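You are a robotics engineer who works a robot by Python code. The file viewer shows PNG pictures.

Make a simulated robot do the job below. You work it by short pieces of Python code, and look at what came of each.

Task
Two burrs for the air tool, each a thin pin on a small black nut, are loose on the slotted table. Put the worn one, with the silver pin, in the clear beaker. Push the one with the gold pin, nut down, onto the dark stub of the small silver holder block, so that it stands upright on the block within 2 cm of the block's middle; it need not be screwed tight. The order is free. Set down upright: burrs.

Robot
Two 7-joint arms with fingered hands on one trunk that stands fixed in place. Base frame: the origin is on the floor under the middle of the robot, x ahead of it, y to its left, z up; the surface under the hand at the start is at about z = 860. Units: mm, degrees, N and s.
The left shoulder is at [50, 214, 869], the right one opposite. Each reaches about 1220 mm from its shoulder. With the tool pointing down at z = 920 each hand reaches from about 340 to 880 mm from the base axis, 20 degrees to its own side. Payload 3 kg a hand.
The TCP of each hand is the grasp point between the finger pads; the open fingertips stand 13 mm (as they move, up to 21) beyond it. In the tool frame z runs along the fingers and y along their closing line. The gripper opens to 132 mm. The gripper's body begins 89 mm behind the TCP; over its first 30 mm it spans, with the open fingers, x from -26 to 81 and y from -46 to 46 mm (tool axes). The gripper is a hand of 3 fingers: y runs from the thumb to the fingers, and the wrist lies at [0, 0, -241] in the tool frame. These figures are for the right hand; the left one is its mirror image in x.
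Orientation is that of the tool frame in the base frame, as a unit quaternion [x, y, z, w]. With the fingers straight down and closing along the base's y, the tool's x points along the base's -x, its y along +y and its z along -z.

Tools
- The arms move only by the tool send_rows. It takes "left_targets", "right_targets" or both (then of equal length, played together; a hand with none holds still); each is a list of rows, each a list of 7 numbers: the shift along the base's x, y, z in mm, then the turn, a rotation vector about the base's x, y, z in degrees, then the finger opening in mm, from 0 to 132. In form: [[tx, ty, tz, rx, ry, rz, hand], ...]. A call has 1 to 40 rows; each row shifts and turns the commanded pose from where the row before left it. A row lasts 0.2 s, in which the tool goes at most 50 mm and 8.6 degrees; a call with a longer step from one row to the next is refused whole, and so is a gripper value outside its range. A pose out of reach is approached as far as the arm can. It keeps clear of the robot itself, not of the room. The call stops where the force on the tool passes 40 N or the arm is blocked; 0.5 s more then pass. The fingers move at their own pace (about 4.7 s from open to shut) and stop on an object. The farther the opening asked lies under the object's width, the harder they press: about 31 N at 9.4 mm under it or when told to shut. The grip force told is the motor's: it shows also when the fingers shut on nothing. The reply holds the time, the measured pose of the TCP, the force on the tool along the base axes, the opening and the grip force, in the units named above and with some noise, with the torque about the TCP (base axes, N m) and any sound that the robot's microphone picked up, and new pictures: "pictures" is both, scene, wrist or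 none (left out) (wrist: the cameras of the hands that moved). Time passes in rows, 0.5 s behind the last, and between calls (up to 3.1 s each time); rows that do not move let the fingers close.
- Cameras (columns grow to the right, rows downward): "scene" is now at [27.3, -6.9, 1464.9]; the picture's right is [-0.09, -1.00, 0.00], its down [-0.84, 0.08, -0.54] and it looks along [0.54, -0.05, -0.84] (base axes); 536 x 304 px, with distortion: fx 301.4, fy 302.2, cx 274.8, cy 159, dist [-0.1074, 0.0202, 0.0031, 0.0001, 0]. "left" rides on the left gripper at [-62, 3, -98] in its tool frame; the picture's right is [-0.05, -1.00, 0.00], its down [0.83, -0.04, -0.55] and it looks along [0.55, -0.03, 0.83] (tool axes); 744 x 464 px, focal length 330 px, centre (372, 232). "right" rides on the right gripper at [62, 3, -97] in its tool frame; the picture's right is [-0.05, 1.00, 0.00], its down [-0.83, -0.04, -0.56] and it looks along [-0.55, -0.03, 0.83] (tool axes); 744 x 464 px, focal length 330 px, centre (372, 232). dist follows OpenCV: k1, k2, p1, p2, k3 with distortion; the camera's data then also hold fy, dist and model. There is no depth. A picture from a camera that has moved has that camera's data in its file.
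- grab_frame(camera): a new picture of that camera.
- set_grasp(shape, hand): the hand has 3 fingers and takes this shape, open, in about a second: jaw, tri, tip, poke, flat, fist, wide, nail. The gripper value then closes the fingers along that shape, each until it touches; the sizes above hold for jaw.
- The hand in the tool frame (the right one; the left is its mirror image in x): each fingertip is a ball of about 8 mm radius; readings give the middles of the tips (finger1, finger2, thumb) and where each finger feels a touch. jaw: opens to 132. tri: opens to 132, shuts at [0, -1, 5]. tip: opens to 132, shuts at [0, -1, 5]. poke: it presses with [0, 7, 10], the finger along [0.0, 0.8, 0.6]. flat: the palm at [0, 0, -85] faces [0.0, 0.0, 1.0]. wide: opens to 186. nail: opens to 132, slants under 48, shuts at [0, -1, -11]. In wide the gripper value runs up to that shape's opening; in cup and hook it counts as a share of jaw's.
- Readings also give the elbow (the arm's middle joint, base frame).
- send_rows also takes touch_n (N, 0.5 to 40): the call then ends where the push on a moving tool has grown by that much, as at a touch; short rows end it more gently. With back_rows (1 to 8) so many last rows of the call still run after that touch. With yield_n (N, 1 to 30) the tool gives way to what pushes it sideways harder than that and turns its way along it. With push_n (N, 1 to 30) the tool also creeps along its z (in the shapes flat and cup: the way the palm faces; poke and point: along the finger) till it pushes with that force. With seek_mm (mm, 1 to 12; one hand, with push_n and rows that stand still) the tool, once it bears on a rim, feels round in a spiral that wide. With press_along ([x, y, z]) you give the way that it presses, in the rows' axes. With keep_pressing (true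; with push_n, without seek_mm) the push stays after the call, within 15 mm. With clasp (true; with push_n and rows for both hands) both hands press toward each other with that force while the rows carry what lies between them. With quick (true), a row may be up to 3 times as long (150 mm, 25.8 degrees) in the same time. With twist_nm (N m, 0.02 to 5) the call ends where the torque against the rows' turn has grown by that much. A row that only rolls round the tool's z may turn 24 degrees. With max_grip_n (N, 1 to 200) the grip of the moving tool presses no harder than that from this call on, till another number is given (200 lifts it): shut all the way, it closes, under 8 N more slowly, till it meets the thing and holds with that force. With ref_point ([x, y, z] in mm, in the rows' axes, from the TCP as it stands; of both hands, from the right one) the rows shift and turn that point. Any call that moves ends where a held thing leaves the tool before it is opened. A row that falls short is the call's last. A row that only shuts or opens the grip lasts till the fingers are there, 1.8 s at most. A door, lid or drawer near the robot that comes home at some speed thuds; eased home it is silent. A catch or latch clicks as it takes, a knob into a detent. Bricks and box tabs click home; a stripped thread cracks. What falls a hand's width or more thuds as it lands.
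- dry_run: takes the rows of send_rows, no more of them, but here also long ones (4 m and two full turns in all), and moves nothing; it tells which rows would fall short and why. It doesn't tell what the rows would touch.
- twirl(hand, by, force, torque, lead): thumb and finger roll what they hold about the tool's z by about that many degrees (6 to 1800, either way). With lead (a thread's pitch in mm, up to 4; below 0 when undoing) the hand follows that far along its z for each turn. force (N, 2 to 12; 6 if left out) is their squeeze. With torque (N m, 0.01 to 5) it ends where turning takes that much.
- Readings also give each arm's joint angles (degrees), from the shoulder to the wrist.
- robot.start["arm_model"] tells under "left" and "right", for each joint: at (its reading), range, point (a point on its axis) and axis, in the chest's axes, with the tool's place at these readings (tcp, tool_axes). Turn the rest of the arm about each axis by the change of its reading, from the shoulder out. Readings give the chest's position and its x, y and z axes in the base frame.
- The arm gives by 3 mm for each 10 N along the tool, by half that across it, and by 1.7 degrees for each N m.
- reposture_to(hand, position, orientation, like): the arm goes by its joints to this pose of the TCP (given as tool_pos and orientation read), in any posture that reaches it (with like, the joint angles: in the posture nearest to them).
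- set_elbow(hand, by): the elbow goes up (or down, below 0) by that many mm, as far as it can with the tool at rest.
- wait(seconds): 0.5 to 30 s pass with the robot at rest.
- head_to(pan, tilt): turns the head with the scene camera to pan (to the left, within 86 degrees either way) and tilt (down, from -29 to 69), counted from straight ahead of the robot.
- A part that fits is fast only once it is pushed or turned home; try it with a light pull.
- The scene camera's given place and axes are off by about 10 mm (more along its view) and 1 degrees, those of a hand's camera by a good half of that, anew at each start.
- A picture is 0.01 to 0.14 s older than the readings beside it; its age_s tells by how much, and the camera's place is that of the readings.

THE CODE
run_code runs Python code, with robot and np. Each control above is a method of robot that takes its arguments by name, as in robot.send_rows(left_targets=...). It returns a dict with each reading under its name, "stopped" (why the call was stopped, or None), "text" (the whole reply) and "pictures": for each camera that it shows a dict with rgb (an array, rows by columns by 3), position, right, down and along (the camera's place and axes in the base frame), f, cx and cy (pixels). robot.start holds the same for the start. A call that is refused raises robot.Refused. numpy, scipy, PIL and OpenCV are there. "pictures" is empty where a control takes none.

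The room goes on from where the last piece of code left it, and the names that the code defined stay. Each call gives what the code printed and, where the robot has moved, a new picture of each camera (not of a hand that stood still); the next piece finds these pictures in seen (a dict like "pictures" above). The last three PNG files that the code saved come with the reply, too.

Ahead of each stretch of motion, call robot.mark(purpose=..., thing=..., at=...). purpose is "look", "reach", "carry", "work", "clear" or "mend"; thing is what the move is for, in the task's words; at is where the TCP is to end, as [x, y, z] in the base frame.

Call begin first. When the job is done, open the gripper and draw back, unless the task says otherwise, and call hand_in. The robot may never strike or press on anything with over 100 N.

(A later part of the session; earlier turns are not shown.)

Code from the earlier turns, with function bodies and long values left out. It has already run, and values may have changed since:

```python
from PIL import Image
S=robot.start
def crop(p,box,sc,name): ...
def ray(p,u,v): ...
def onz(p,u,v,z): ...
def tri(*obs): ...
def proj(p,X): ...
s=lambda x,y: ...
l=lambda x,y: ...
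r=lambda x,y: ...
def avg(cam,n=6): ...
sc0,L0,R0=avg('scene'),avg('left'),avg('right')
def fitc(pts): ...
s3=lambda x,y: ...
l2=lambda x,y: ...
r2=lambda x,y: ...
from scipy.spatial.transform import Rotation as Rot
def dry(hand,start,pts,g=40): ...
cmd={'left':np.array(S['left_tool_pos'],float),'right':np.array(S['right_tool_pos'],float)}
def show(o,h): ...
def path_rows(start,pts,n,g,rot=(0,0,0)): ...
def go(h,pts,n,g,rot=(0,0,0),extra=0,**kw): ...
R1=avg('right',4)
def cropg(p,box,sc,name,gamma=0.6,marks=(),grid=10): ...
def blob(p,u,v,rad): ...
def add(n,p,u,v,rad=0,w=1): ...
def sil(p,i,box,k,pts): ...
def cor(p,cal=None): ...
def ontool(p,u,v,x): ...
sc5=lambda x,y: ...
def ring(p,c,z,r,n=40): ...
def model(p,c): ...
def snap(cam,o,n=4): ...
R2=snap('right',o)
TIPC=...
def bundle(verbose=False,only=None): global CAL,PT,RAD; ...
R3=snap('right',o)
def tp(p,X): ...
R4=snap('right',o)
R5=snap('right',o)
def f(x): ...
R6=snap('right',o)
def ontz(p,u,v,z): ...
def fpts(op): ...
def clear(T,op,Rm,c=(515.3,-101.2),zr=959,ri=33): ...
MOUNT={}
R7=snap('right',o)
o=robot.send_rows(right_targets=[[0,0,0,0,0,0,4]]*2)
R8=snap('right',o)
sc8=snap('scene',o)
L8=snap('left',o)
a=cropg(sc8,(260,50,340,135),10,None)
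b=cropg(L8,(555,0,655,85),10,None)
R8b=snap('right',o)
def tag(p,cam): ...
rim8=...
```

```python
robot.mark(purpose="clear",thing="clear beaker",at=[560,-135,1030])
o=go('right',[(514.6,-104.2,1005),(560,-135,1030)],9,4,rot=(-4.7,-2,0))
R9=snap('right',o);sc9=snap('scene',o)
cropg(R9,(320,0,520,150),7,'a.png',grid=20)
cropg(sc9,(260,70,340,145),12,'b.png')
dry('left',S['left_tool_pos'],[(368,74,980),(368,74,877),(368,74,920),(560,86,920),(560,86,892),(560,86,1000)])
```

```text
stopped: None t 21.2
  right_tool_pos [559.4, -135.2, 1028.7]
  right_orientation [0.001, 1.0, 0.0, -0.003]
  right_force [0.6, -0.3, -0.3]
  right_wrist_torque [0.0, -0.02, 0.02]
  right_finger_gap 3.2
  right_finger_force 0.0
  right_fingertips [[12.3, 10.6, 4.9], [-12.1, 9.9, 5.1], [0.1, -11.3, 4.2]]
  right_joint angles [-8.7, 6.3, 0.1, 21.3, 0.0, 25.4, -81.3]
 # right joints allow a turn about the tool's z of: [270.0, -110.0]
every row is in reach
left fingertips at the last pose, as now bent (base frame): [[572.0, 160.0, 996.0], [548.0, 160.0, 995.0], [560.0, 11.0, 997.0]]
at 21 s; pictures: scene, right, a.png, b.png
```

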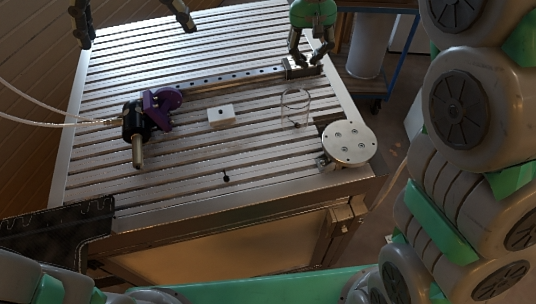

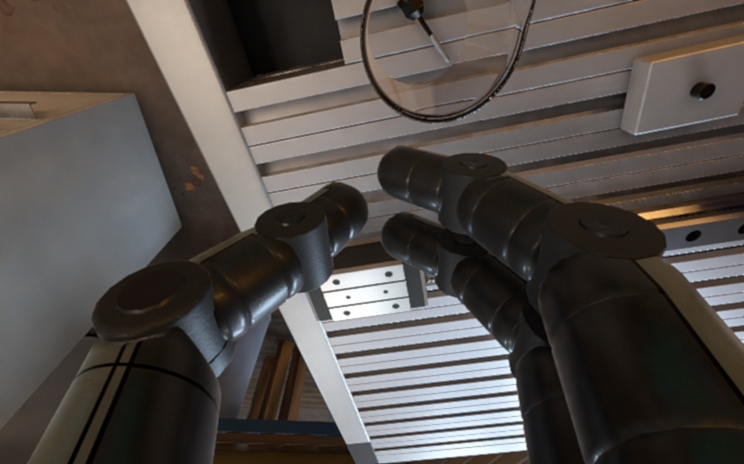

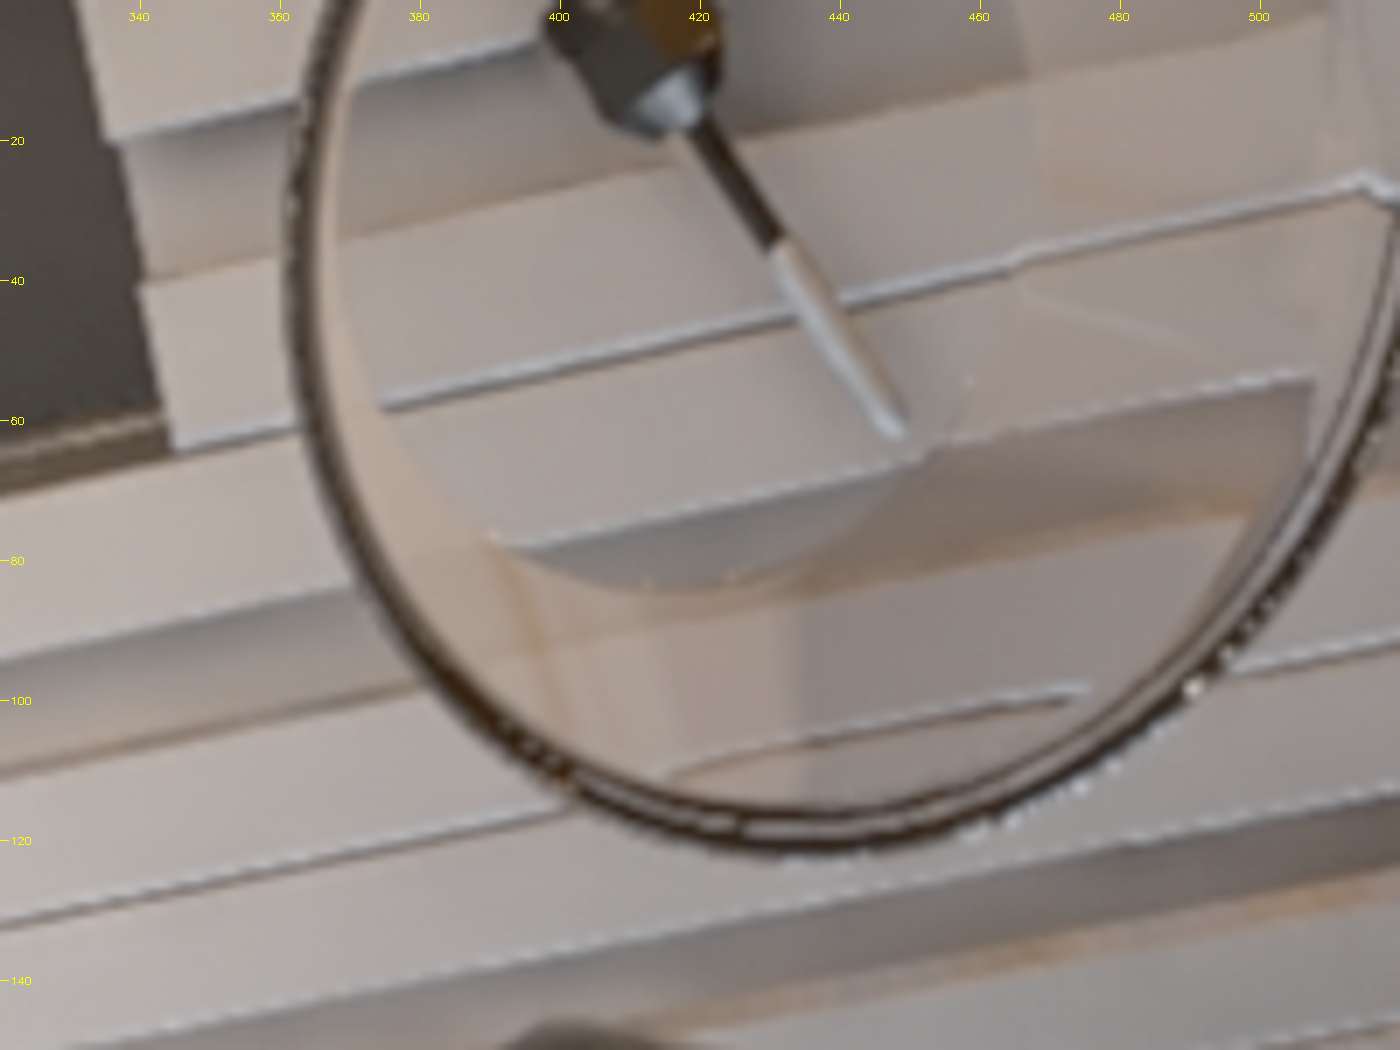

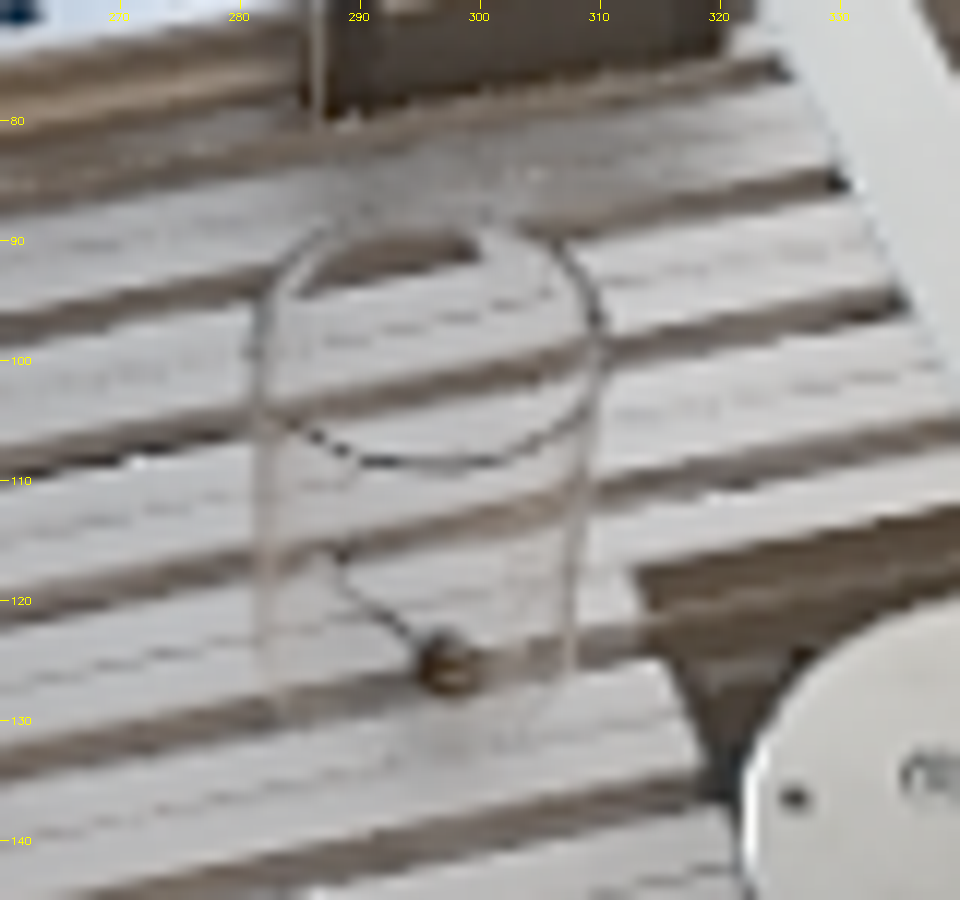

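```python
for z in(871,873):
    print(z,'tip',onz(cor(R9),448.5,62,z).round(1),'sil',onz(cor(R9),431,34.6,z).round(1),'cone top',onz(cor(R9),419,17.5,z).round(1))
print('floor edge',fitc([onz(cor(R9),320+x/7,y/7,866) for x,y in [(335,250),(378,410),(490,535),(600,582),(720,588),(830,545),(920,460),(975,390)]]))
print('rim',fitc([onz(cor(R9),320+x/7,y/7,957.5) for x,y in [(335,20),(297,220),(320,460),(410,650),(560,775),(800,835),(1000,805),(1190,690),(1330,500)]]))
print('thumb132',ontool(R0,97,231,10),ontool(R0,40,322,11))
print('gold',PT['gtip'],PT['gnut'])
g=(367.9,74.7)
def model(p,c):return ring(p,c,862.8,6.2)+ring(p,c,866,6.5)+ring(p,c,873,6.5)+ring(p,c,878.5,4,20)
a=cropg(R5,(664,30,744,110),10,None,gamma=.5,marks=model(R5,g));b=cropg(R2,(640,25,720,105),10,None,gamma=.5,marks=model(R2,g))
Image.fromarray(np.hstack([a,b])).save('a.png')
st=PT['stub']
def ms(p):return ring(p,st,881,4,20)+ring(p,st,889,4,20)
a=cropg(R7,(660,175,710,225),10,None,gamma=.5,marks=ms(R7));b=cropg(R9,(678,65,728,115),10,None,gamma=.5,marks=ms(R9));c=cropg(R6,(632,147,682,197),10,None,gamma=.5,marks=ms(R6))
Image.fromarray(np.hstack([a,b,c])).save('b.png')
```

```text
871 tip [535.4 -81.2 871. ] sil [518.8 -93.6 871. ] cone top [ 509.1 -101.6  871. ]
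873 tip [535.1 -81.6 873. ] sil [518.7 -93.9 873. ] cone top [ 509.  -101.8  873. ]
floor edge (array([ 516. , -101.6]), np.float64(32.9), array([ 0. ,  0.2, -0.2, -0.3,  0.3,  0.3, -0.4,  0.1]))
rim (array([ 516.3, -102.2]), np.float64(34.1), array([-0.2, -0.1,  0.2,  0.4, -0.2, -0.6,  0.1,  0.5, -0.2]))
thumb132 [ 10.  -70.4 -17.5] [ 11.  -57.6 -49.1]
gold [367.85545283  74.60461496 910.4405999 ] [367.90117903  74.84473013 870.43189248]
at 21 s; pictures: a.png, b.png
```

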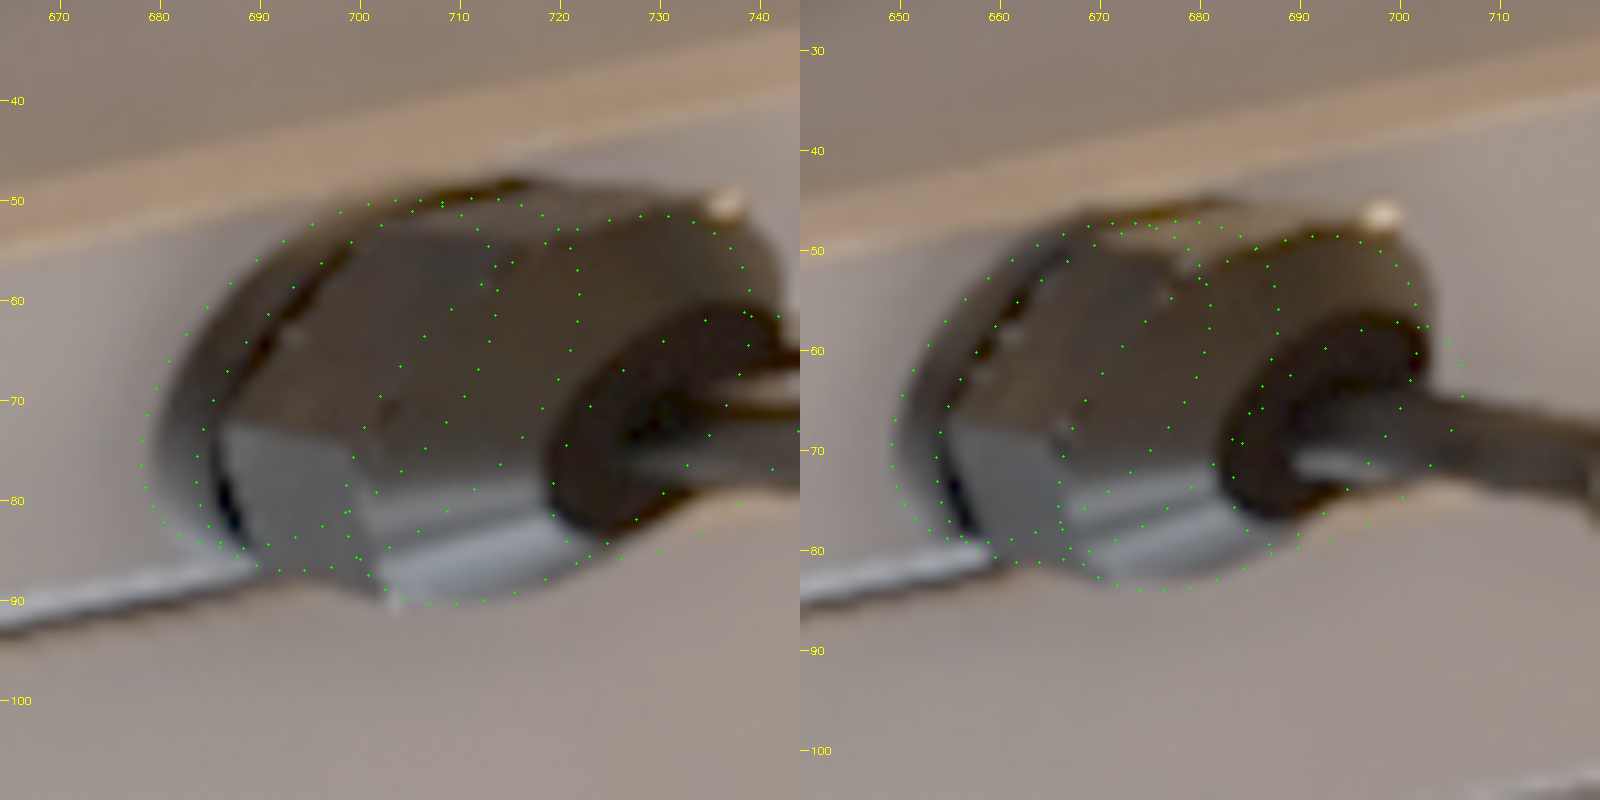

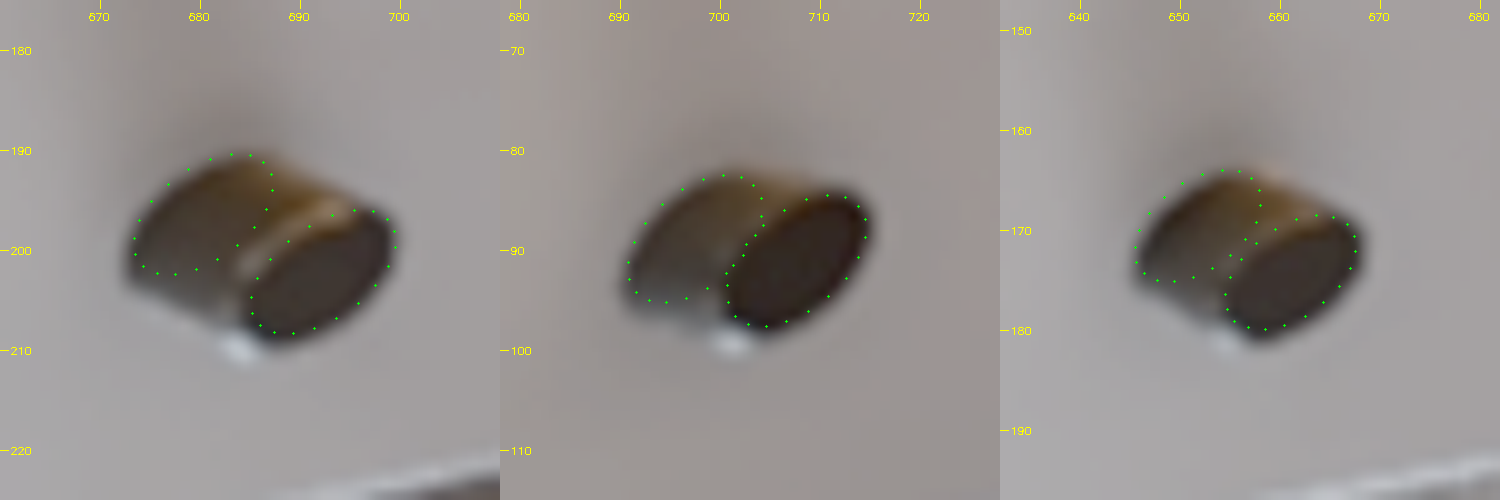

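```python
for p,pts in((R5,[((686,72.5),866),((701,74.5),872.5),((700.5,52.5),866),((715,54.5),872.5),((703,90),872.5),((736.5,50.5),872.5)]),(R2,[((655,67.3),866),((666,69),872.5),((668,49),866),((678,51),872.5),((698.5,46.5),872.5)])):
    for uv,z in pts:
        d=onz(cor(p),*uv,z)[:2]-np.array([367.7,74.4]);print(d.round(1),np.degrees(np.arctan2(d[1],d[0])).round(0)%60,np.linalg.norm(d).round(1))
```

```text
[ 1.1 -5.5] 42.0 5.6
[ 1.  -5.2] 40.0 5.3
[-5.6 -3.3] 30.0 6.5
[-5.5 -3.4] 32.0 6.5
[ 6.5 -1.8] 44.0 6.8
[-6.4  3.6] 30.0 7.4
[ 0.9 -5.9] 39.0 5.9
[ 0.7 -6.1] 37.0 6.2
[-5.8 -3.3] 30.0 6.7
[-5.7 -4.2] 36.0 7.0
[-6.8  3.3] 34.0 7.5
at 21 s; pictures: none, as the robot has not moved
```

```python
robot.mark(purpose="reach",thing="burr with the gold pin",at=[368,74.5,877])
o=go('left',[(367.7,74.4,938)],20,22,rot=(0,0,-24))
La=snap('left',o);sca=snap('scene',o)
cropg(La,(250,110,500,280),6,'a.png',marks=[proj(cor(La),PT['gtip'])]+[tp(La,t) for t in La['tips']],grid=10)
cropg(sca,(180,110,270,195),10,'b.png');
```

```text
stopped: None t 25.6
  left_tool_pos [366.4, 75.1, 939.5]
  left_orientation [0.206, 0.979, 0.0, -0.002]
  left_force [0.1, -0.6, 1.1]
  left_wrist_torque [-0.01, 0.0, 0.01]
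  left_finger_gap 21.4
  left_finger_force 0.0
  left_fingertips [[-11.8, 19.5, 5.6], [12.8, 18.7, 4.8], [0.1, -20.3, 3.8]]
  left_joint angles [-23.8, -0.1, 0.3, 33.3, -1.0, 15.8, 90.7]
 # left joints allow a turn about the tool's z of: [300.0, -120.0]
at 26 s; pictures: scene, left, a.png, b.png
```

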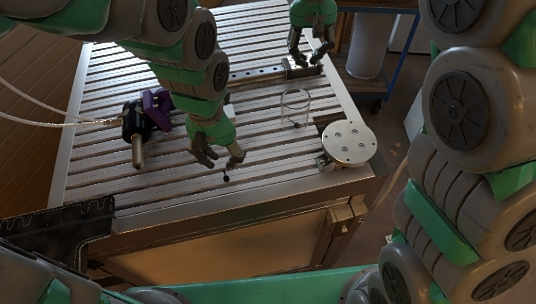

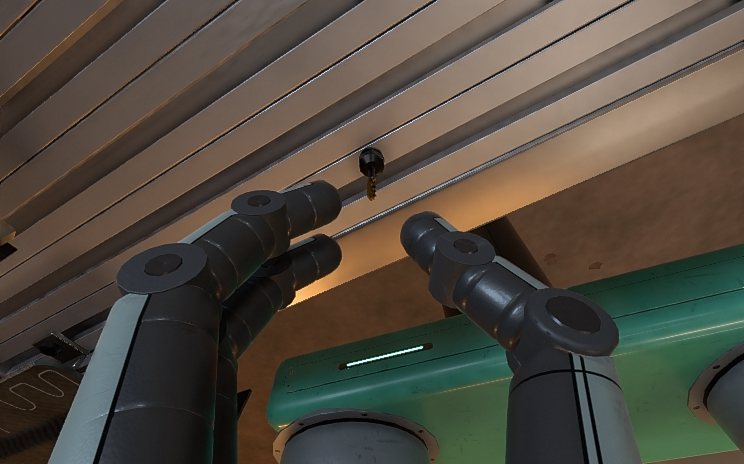

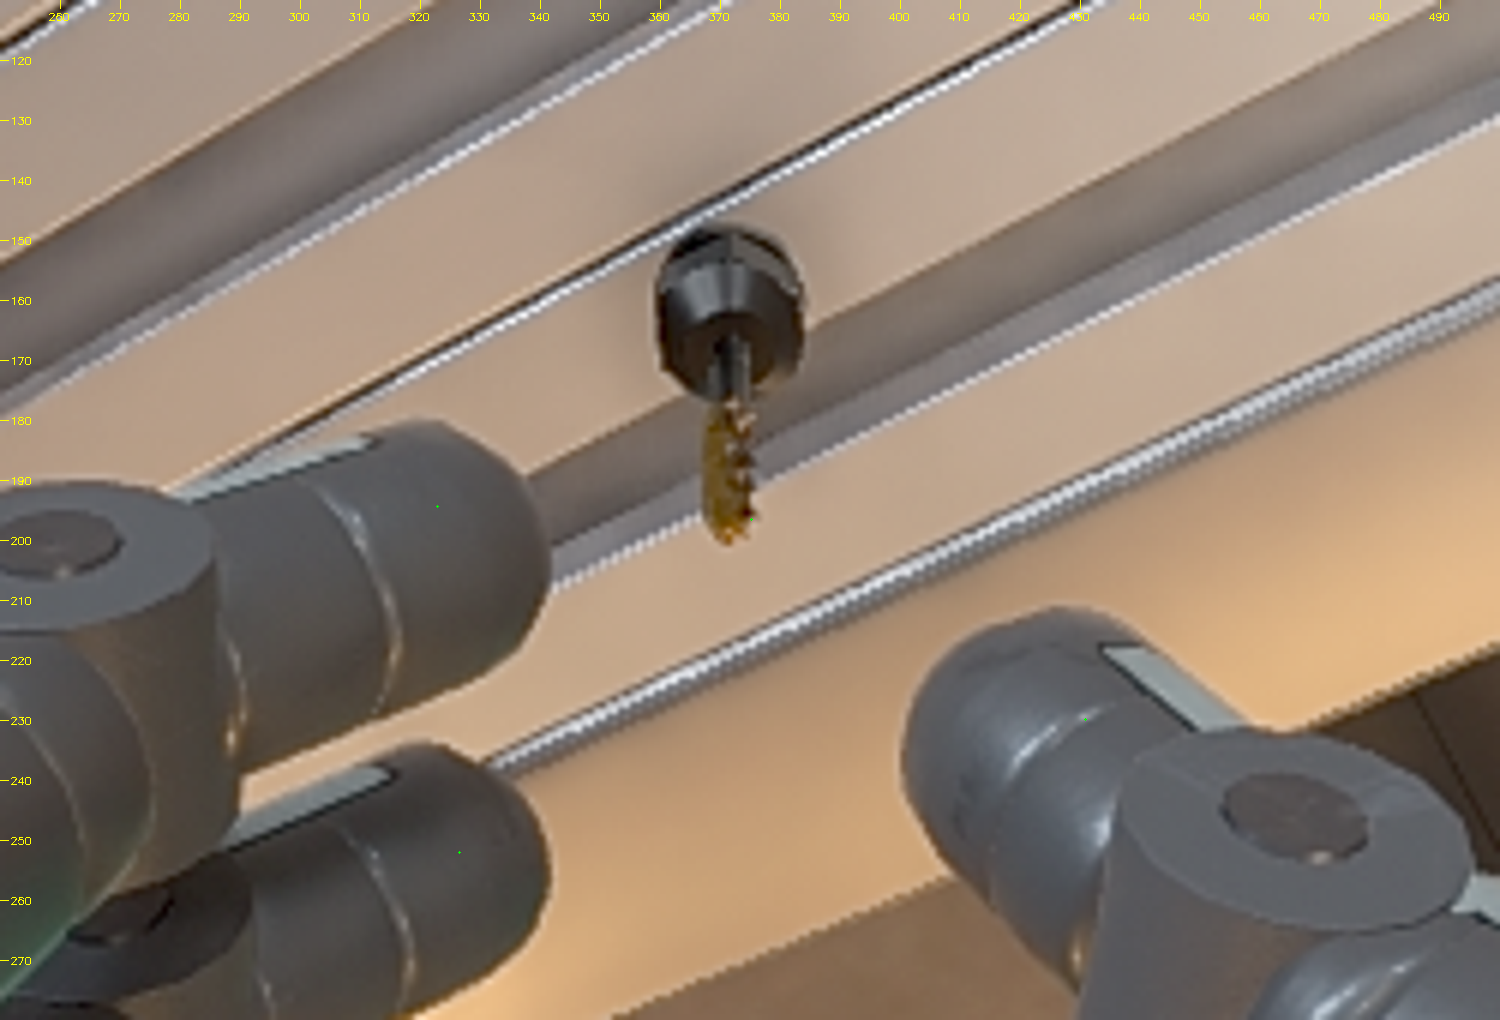

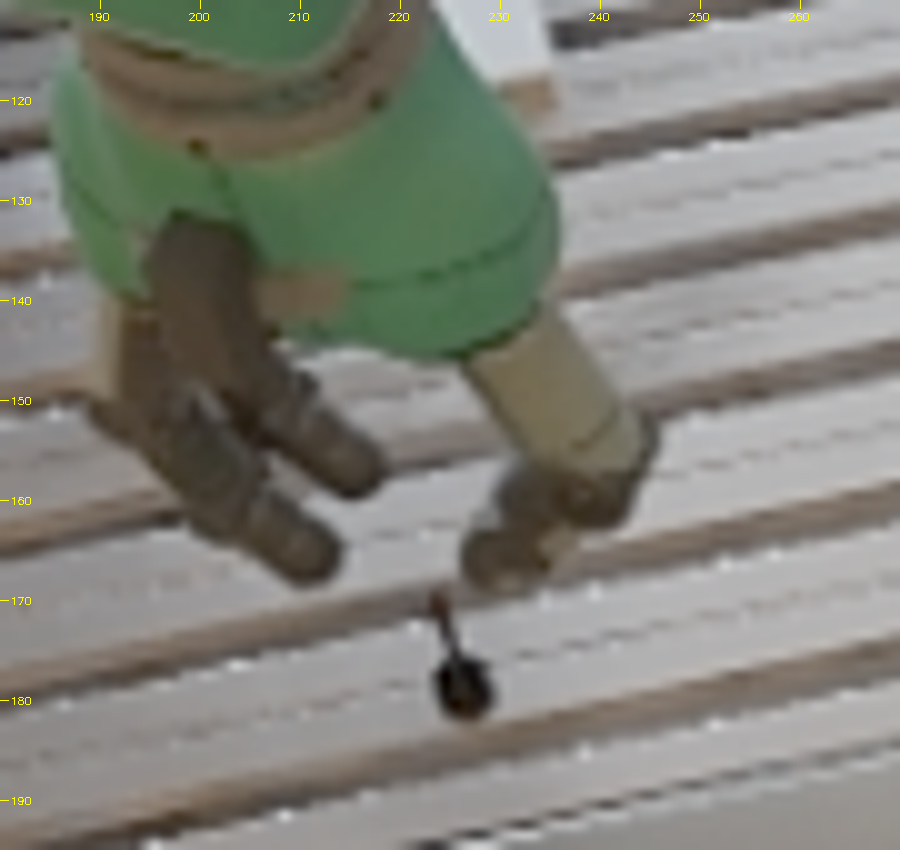

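```python
sil(La,0,(250,110),6,[(420,420),(480,438),(525,478),(550,535),(548,595),(520,648),(485,677)])
sil(La,1,(250,110),6,[(425,742),(485,762),(525,800),(550,860),(545,912),(515,958)])
sil(La,2,(250,110),6,[(1065,606),(1000,622),(940,658),(908,705),(901,760),(918,825),(1115,618)])
add('gtip',La,371.4,197,w=.4);add('gnut',La,371.8,162,w=.4)
TIPC+=[(sca,La,0,215,156),(sca,La,1,210.4,164.8),(sca,La,2,230,165.2)]
bundle(True,['gtip','gnut','stub','t1','t2'])
for n in('gtip','gnut'):print(La['tR'].T@(PT[n]-La['tp']))
print(ontz(La,371.8,162,La['tp'][2]-870.4),La['tp'])
```

```text
{'scene': array([ 5.21,  8.68, -3.47,  0.88, -0.42,  0.85]), 'left': array([ 0.31, -4.41, -2.45,  0.56,  0.14,  0.19]), 'right': array([ 0.75,  3.53, 12.45,  0.27,  0.1 ,  0.35])} [ 7.81  9.15 -0.24 -0.12] rms 0.8200248695694076
gnut [368.4  74.3 869.2] [0.4 0.6 1.6] [(-0.4, 0.1), (-0.2, -0.1), (-0.3, -0.4), (-0.2, 0.9)]
gtip [368.4  74.4 909. ] [0.4 0.6 1.3] [(-0.0, -0.0), (-0.1, -0.9), (0.2, 0.3)]
stub [560.4  85.6 883.7] [0.6 1.1 1.5] [(-0.2, -0.1), (0.0, -0.2), (-0.6, 0.1), (0.2, 0.1)]
t1 [ 435.7 -165.5  861.9] [0.7 0.9 1.8] [(0.0, 0.3), (-0.3, -0.0), (-0.5, -0.5)]
t2 [ 533.7 -152.8  862.7] [1.2 1.  3.4] [(-0.1, -0.1), (-0.4, -0.2)]
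tipc [-0.4 -0.6 -0.  -0.7  0.1 -0.8  0.6  0.5  0.1  0.2  0.   0.3 -0.7  2.2
 -1.9  0.   0.4  0.9  0.4  1.4  0.   0.6]
[-1.21485612  0.08078072 29.19684602]
[-1.24948929 -0.06938632 68.98311077]
[-2.23810199 -0.10911574 67.79138656] [367.31624587  74.74182552 938.19138656]
at 26 s; pictures: none, as the robot has not moved
```

```python
o=go('left',[(368.1,70.8,880)],8,18)
Lb=snap('left',o)
cropg(Lb,(290,140,460,290),8,'a.png',marks=model(Lb,PT['gnut'])+[tp(Lb,t) for t in Lb['tips']],grid=10);print(Lb['tp'])
```

```text
stopped: None t 27.4
  left_tool_pos [367.1, 70.0, 881.6]
  left_orientation [0.206, 0.979, 0.0, -0.002]
  left_force [-0.2, -0.5, -0.8]
  left_wrist_torque [0.01, -0.03, 0.01]
  left_finger_gap 19.0
  left_finger_force 0.0
  left_fingertips [[-12.2, 17.0, 4.1], [12.2, 16.8, 5.0], [-0.3, -18.4, 4.5]]
  left_joint angles [-24.3, 1.9, 0.0, 34.9, 0.0, 11.7, 90.5]
 # left joints allow a turn about the tool's z of: [310.0, -130.0]
[367.63956712  70.54482799 880.66873971]
at 27 s; pictures: scene, left, a.png
```

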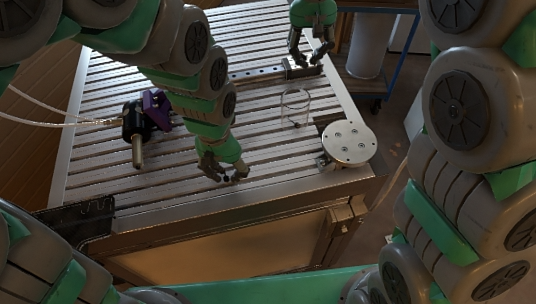

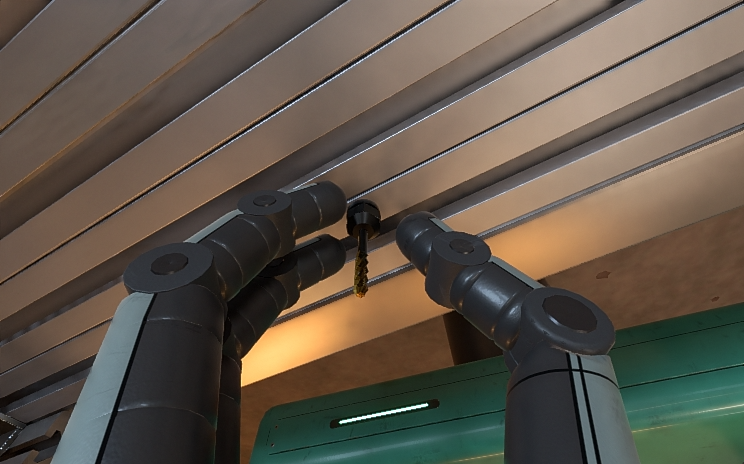

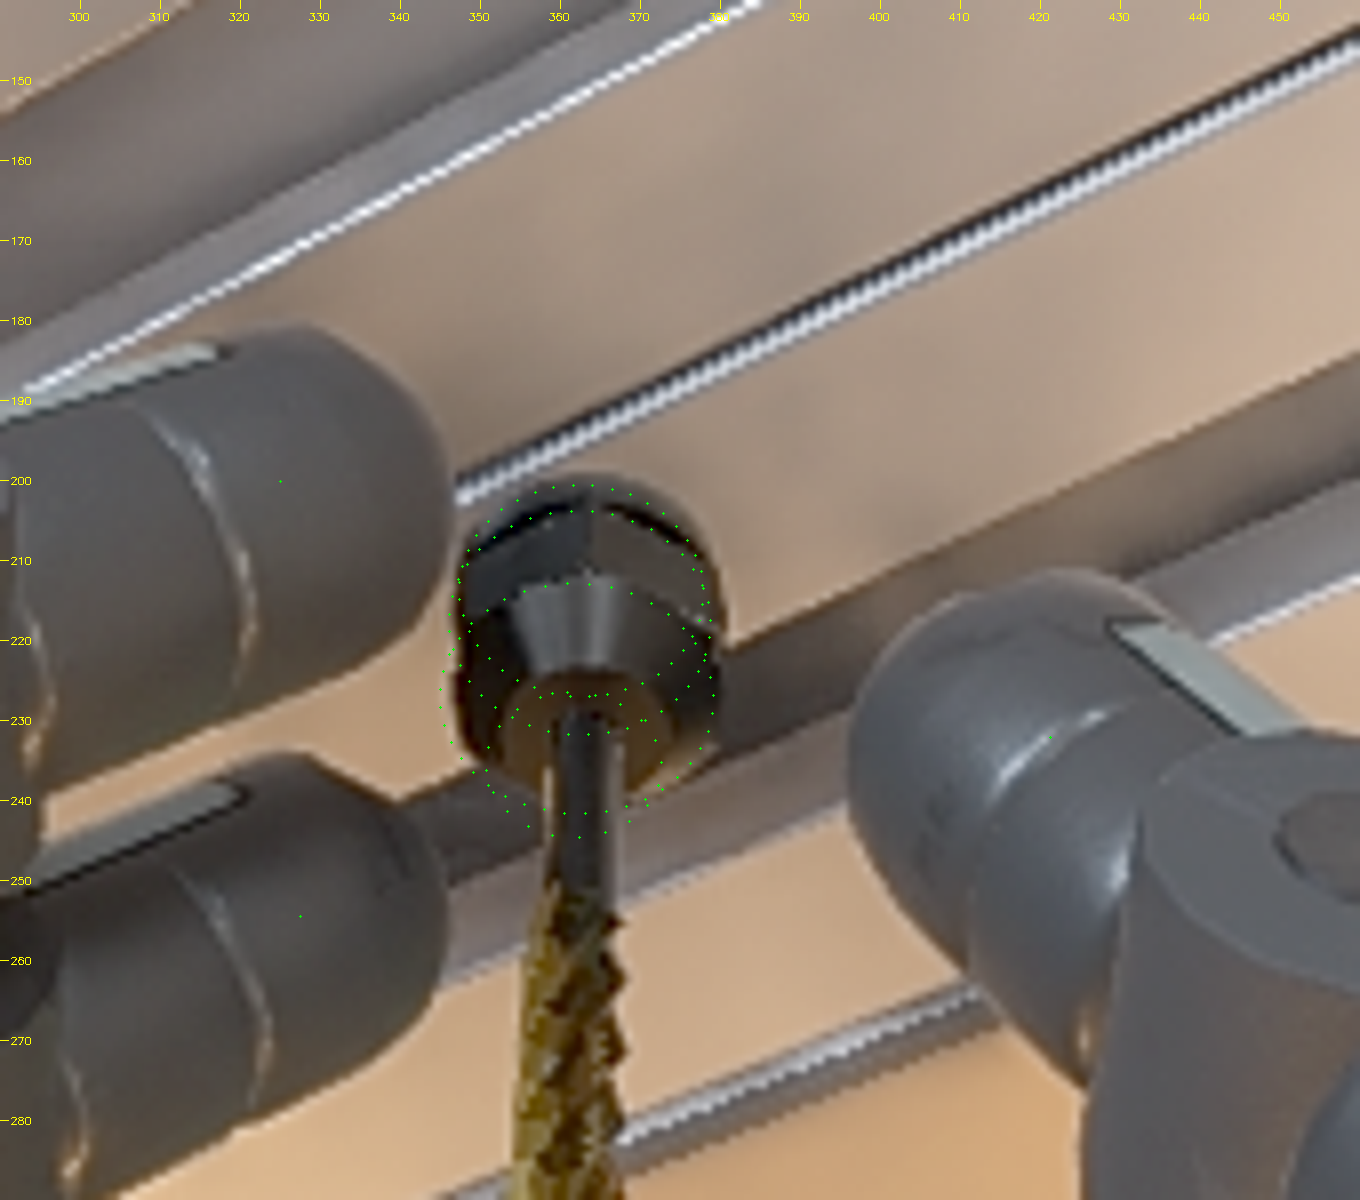

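```python
o=robot.send_rows(left_targets=[[0,0,-1.5,0,0,0,18]]*2+[[0,0,-.5,0,0,0,18]]*10,touch_n=1.5);show(o,'left')
Lc=snap('left',o);print(Lc['tp'])
cropg(Lc,(290,140,460,290),6,'a.png',grid=10);
```

```text
stopped: stopped in row 11 (left hand): the force on the tool changed by as much as was asked; the commanded pose now lies on the row's line, as far along as the tool got t 30.2
  left_tool_pos [368.1, 71.7, 874.1]
  left_orientation [0.206, 0.979, 0.0, -0.001]
  left_force [-0.2, -0.5, 0.9]
  left_wrist_torque [-0.01, 0.02, 0.01]
  left_finger_gap 19.2
  left_finger_force 0.0
  left_fingertips [[-12.2, 17.0, 4.1], [12.2, 16.8, 5.0], [-0.3, -18.4, 4.5]]
  left_joint angles [-24.1, 2.1, 0.0, 35.0, 0.0, 11.2, 90.3]
 # left joints allow a turn about the tool's z of: [310.0, -130.0]
 # stopped in row 11 (left hand): the force on the tool changed by as much as was asked; the commanded pose now lies on the row's line, as far along as the tool got
[368.62529991  71.50722122 873.33209209]
at 30 s; pictures: scene, left, a.png
```

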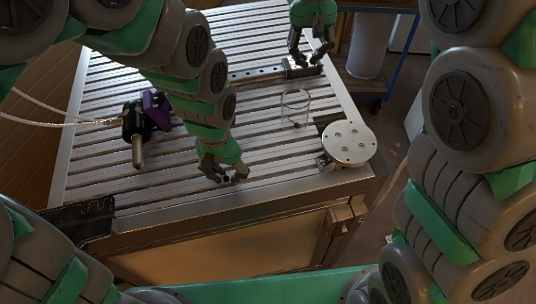

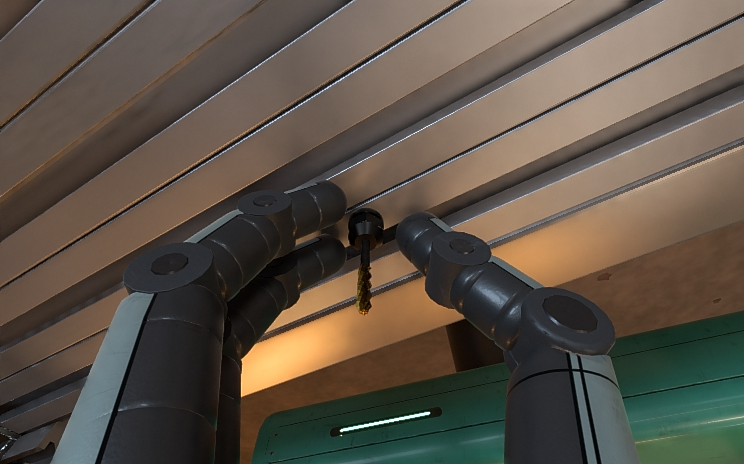

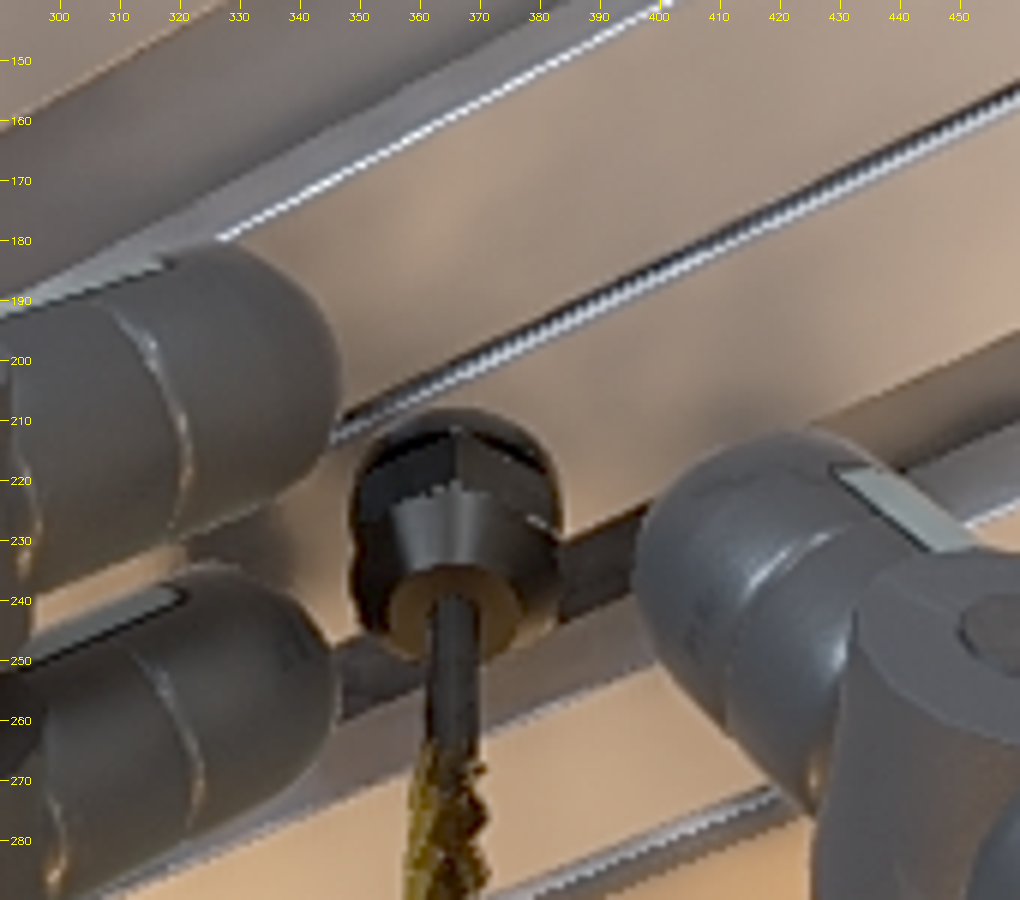

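```python
o=robot.send_rows(left_targets=[[0,-.3,.4,0,0,0,14],[0,0,0,0,0,0,0],[0,0,0,0,0,0,0],[0,0,0,0,0,0,0]],max_grip_n=7);show(o,'left')
Ld=snap('left',o);print(Ld['tp'])
a=cropg(Lc,(310,170,430,330),6,None);b=cropg(Ld,(310,170,430,330),6,None)
Image.fromarray(np.hstack([a,b])).save('a.png')
```

```text
stopped: None t 32.3
  left_tool_pos [367.8, 70.2, 875.0]
  left_orientation [0.206, 0.979, 0.0, -0.002]
  left_force [0.1, 0.5, 1.3]
  left_mean force [0.13, 0.24, 1.59]
  left_wrist_torque [0.01, 0.0, 0.0]
  left_finger_gap 3.1
  left_finger_force 6.0
  left_fingertips [[-11.5, 7.3, 5.1], [12.8, 10.4, 5.4], [0.2, -10.9, 3.4]]
  left_touch [[-4.6, 4.7, 4.5], [7.1, 7.4, 8.3], [0.2, -3.8, 4.2]]
  left_joint angles [-24.3, 2.1, -0.1, 35.0, 0.1, 11.3, 90.4]
 # left joints allow a turn about the tool's z of: [310.0, -130.0]
[368.42280146  70.56275267 874.0606113 ]
at 32 s; pictures: scene, left, a.png
```

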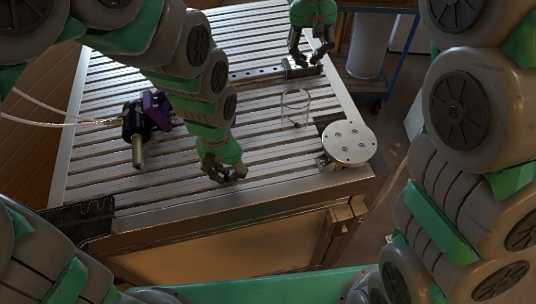

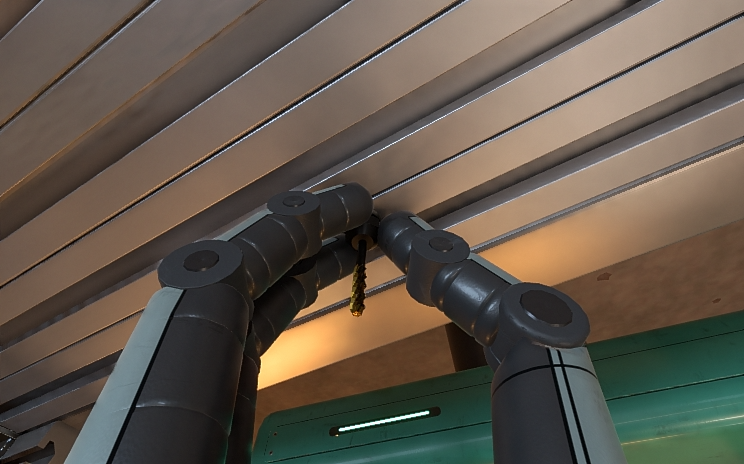

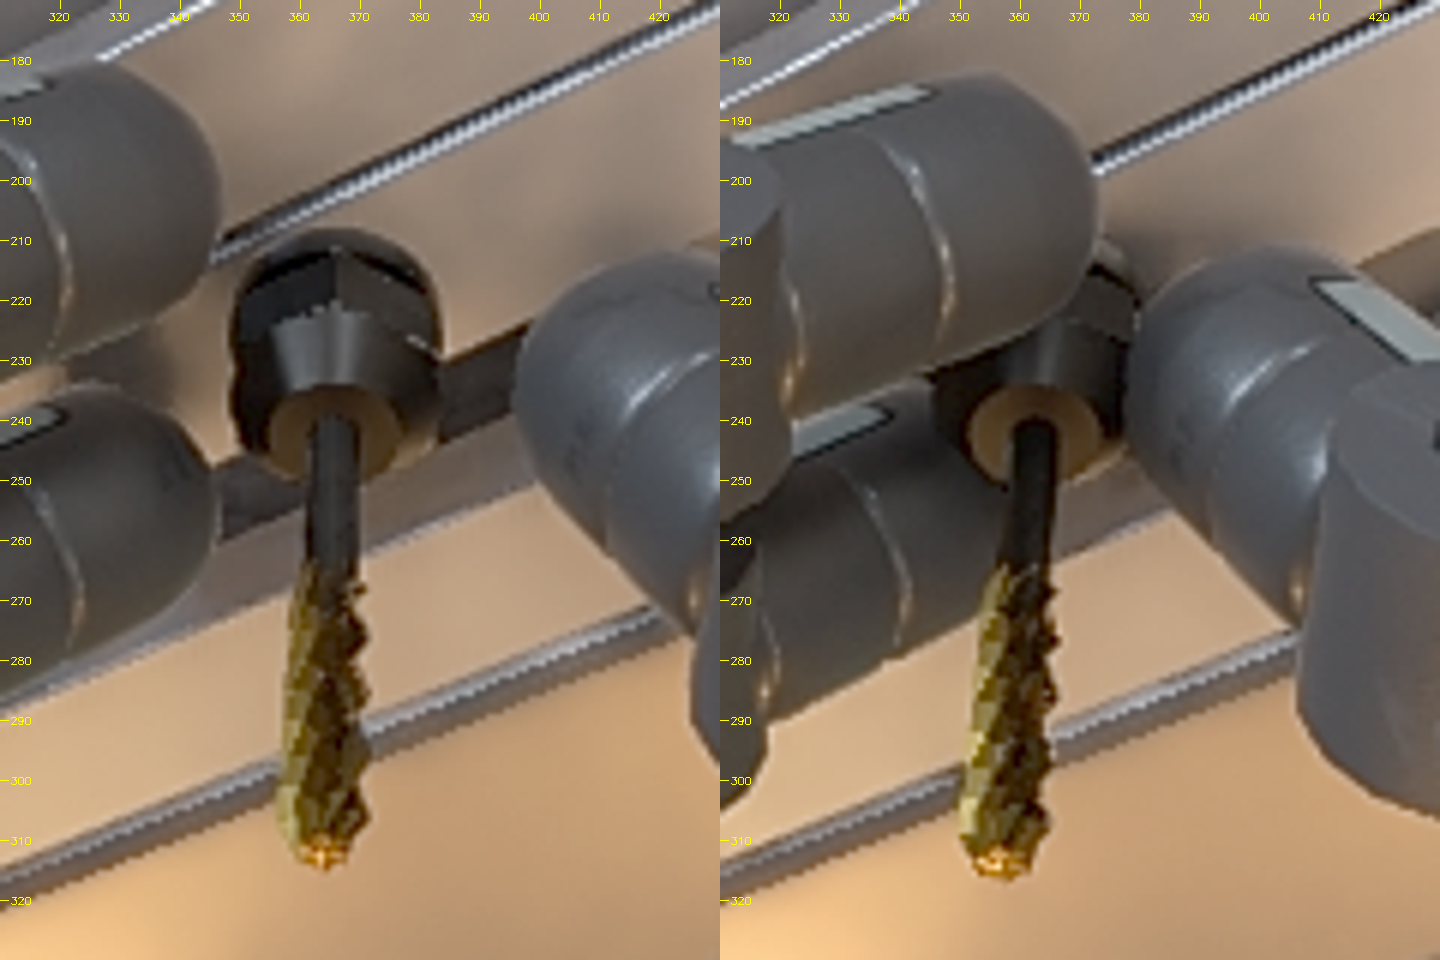

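```python
robot.mark(purpose="carry",thing="burr with the gold pin",at=[559,83,903])
cmd['left']=np.array([368.1,70.5,873.3])
o=go('left',[(368.1,70.5,925),(490,78,925),(535,81,914)],18,0,max_grip_n=10)
Le=snap('left',o);Re=snap('right',o);sce=snap('scene',o);print(Le['tp'])
a=cropg(Ld,(290,110,430,330),5,None);b=cropg(Le,(290,110,430,330),5,None,marks=ring(Le,PT['stub'],887,4.5,20))
Image.fromarray(np.hstack([a,b])).save('a.png')
cropg(Re,(620,0,744,140),7,'b.png');
```

```text
stopped: None t 36.2
  left_tool_pos [536.3, 80.9, 915.0]
  left_orientation [0.206, 0.979, 0.0, -0.002]
  left_force [-0.2, -0.1, -0.5]
  left_wrist_torque [0.02, -0.01, -0.01]
  left_finger_gap 1.7
  left_finger_force 9.6
  left_fingertips [[-12.2, 6.1, 4.7], [12.8, 10.4, 5.4], [-0.4, -10.6, 4.0]]
  left_touch [[-7.0, 4.1, 4.5], [7.1, 5.6, 5.6], [0.4, -4.0, 3.9]]
  left_joint angles [-17.0, 7.5, 1.9, 25.7, -4.5, 18.3, 84.3]
 # left joints allow a turn about the tool's z of: [280.0, -110.0]
[535.79500171  80.03489952 914.48185785]
at 36 s; pictures: scene, left, a.png, b.png
```

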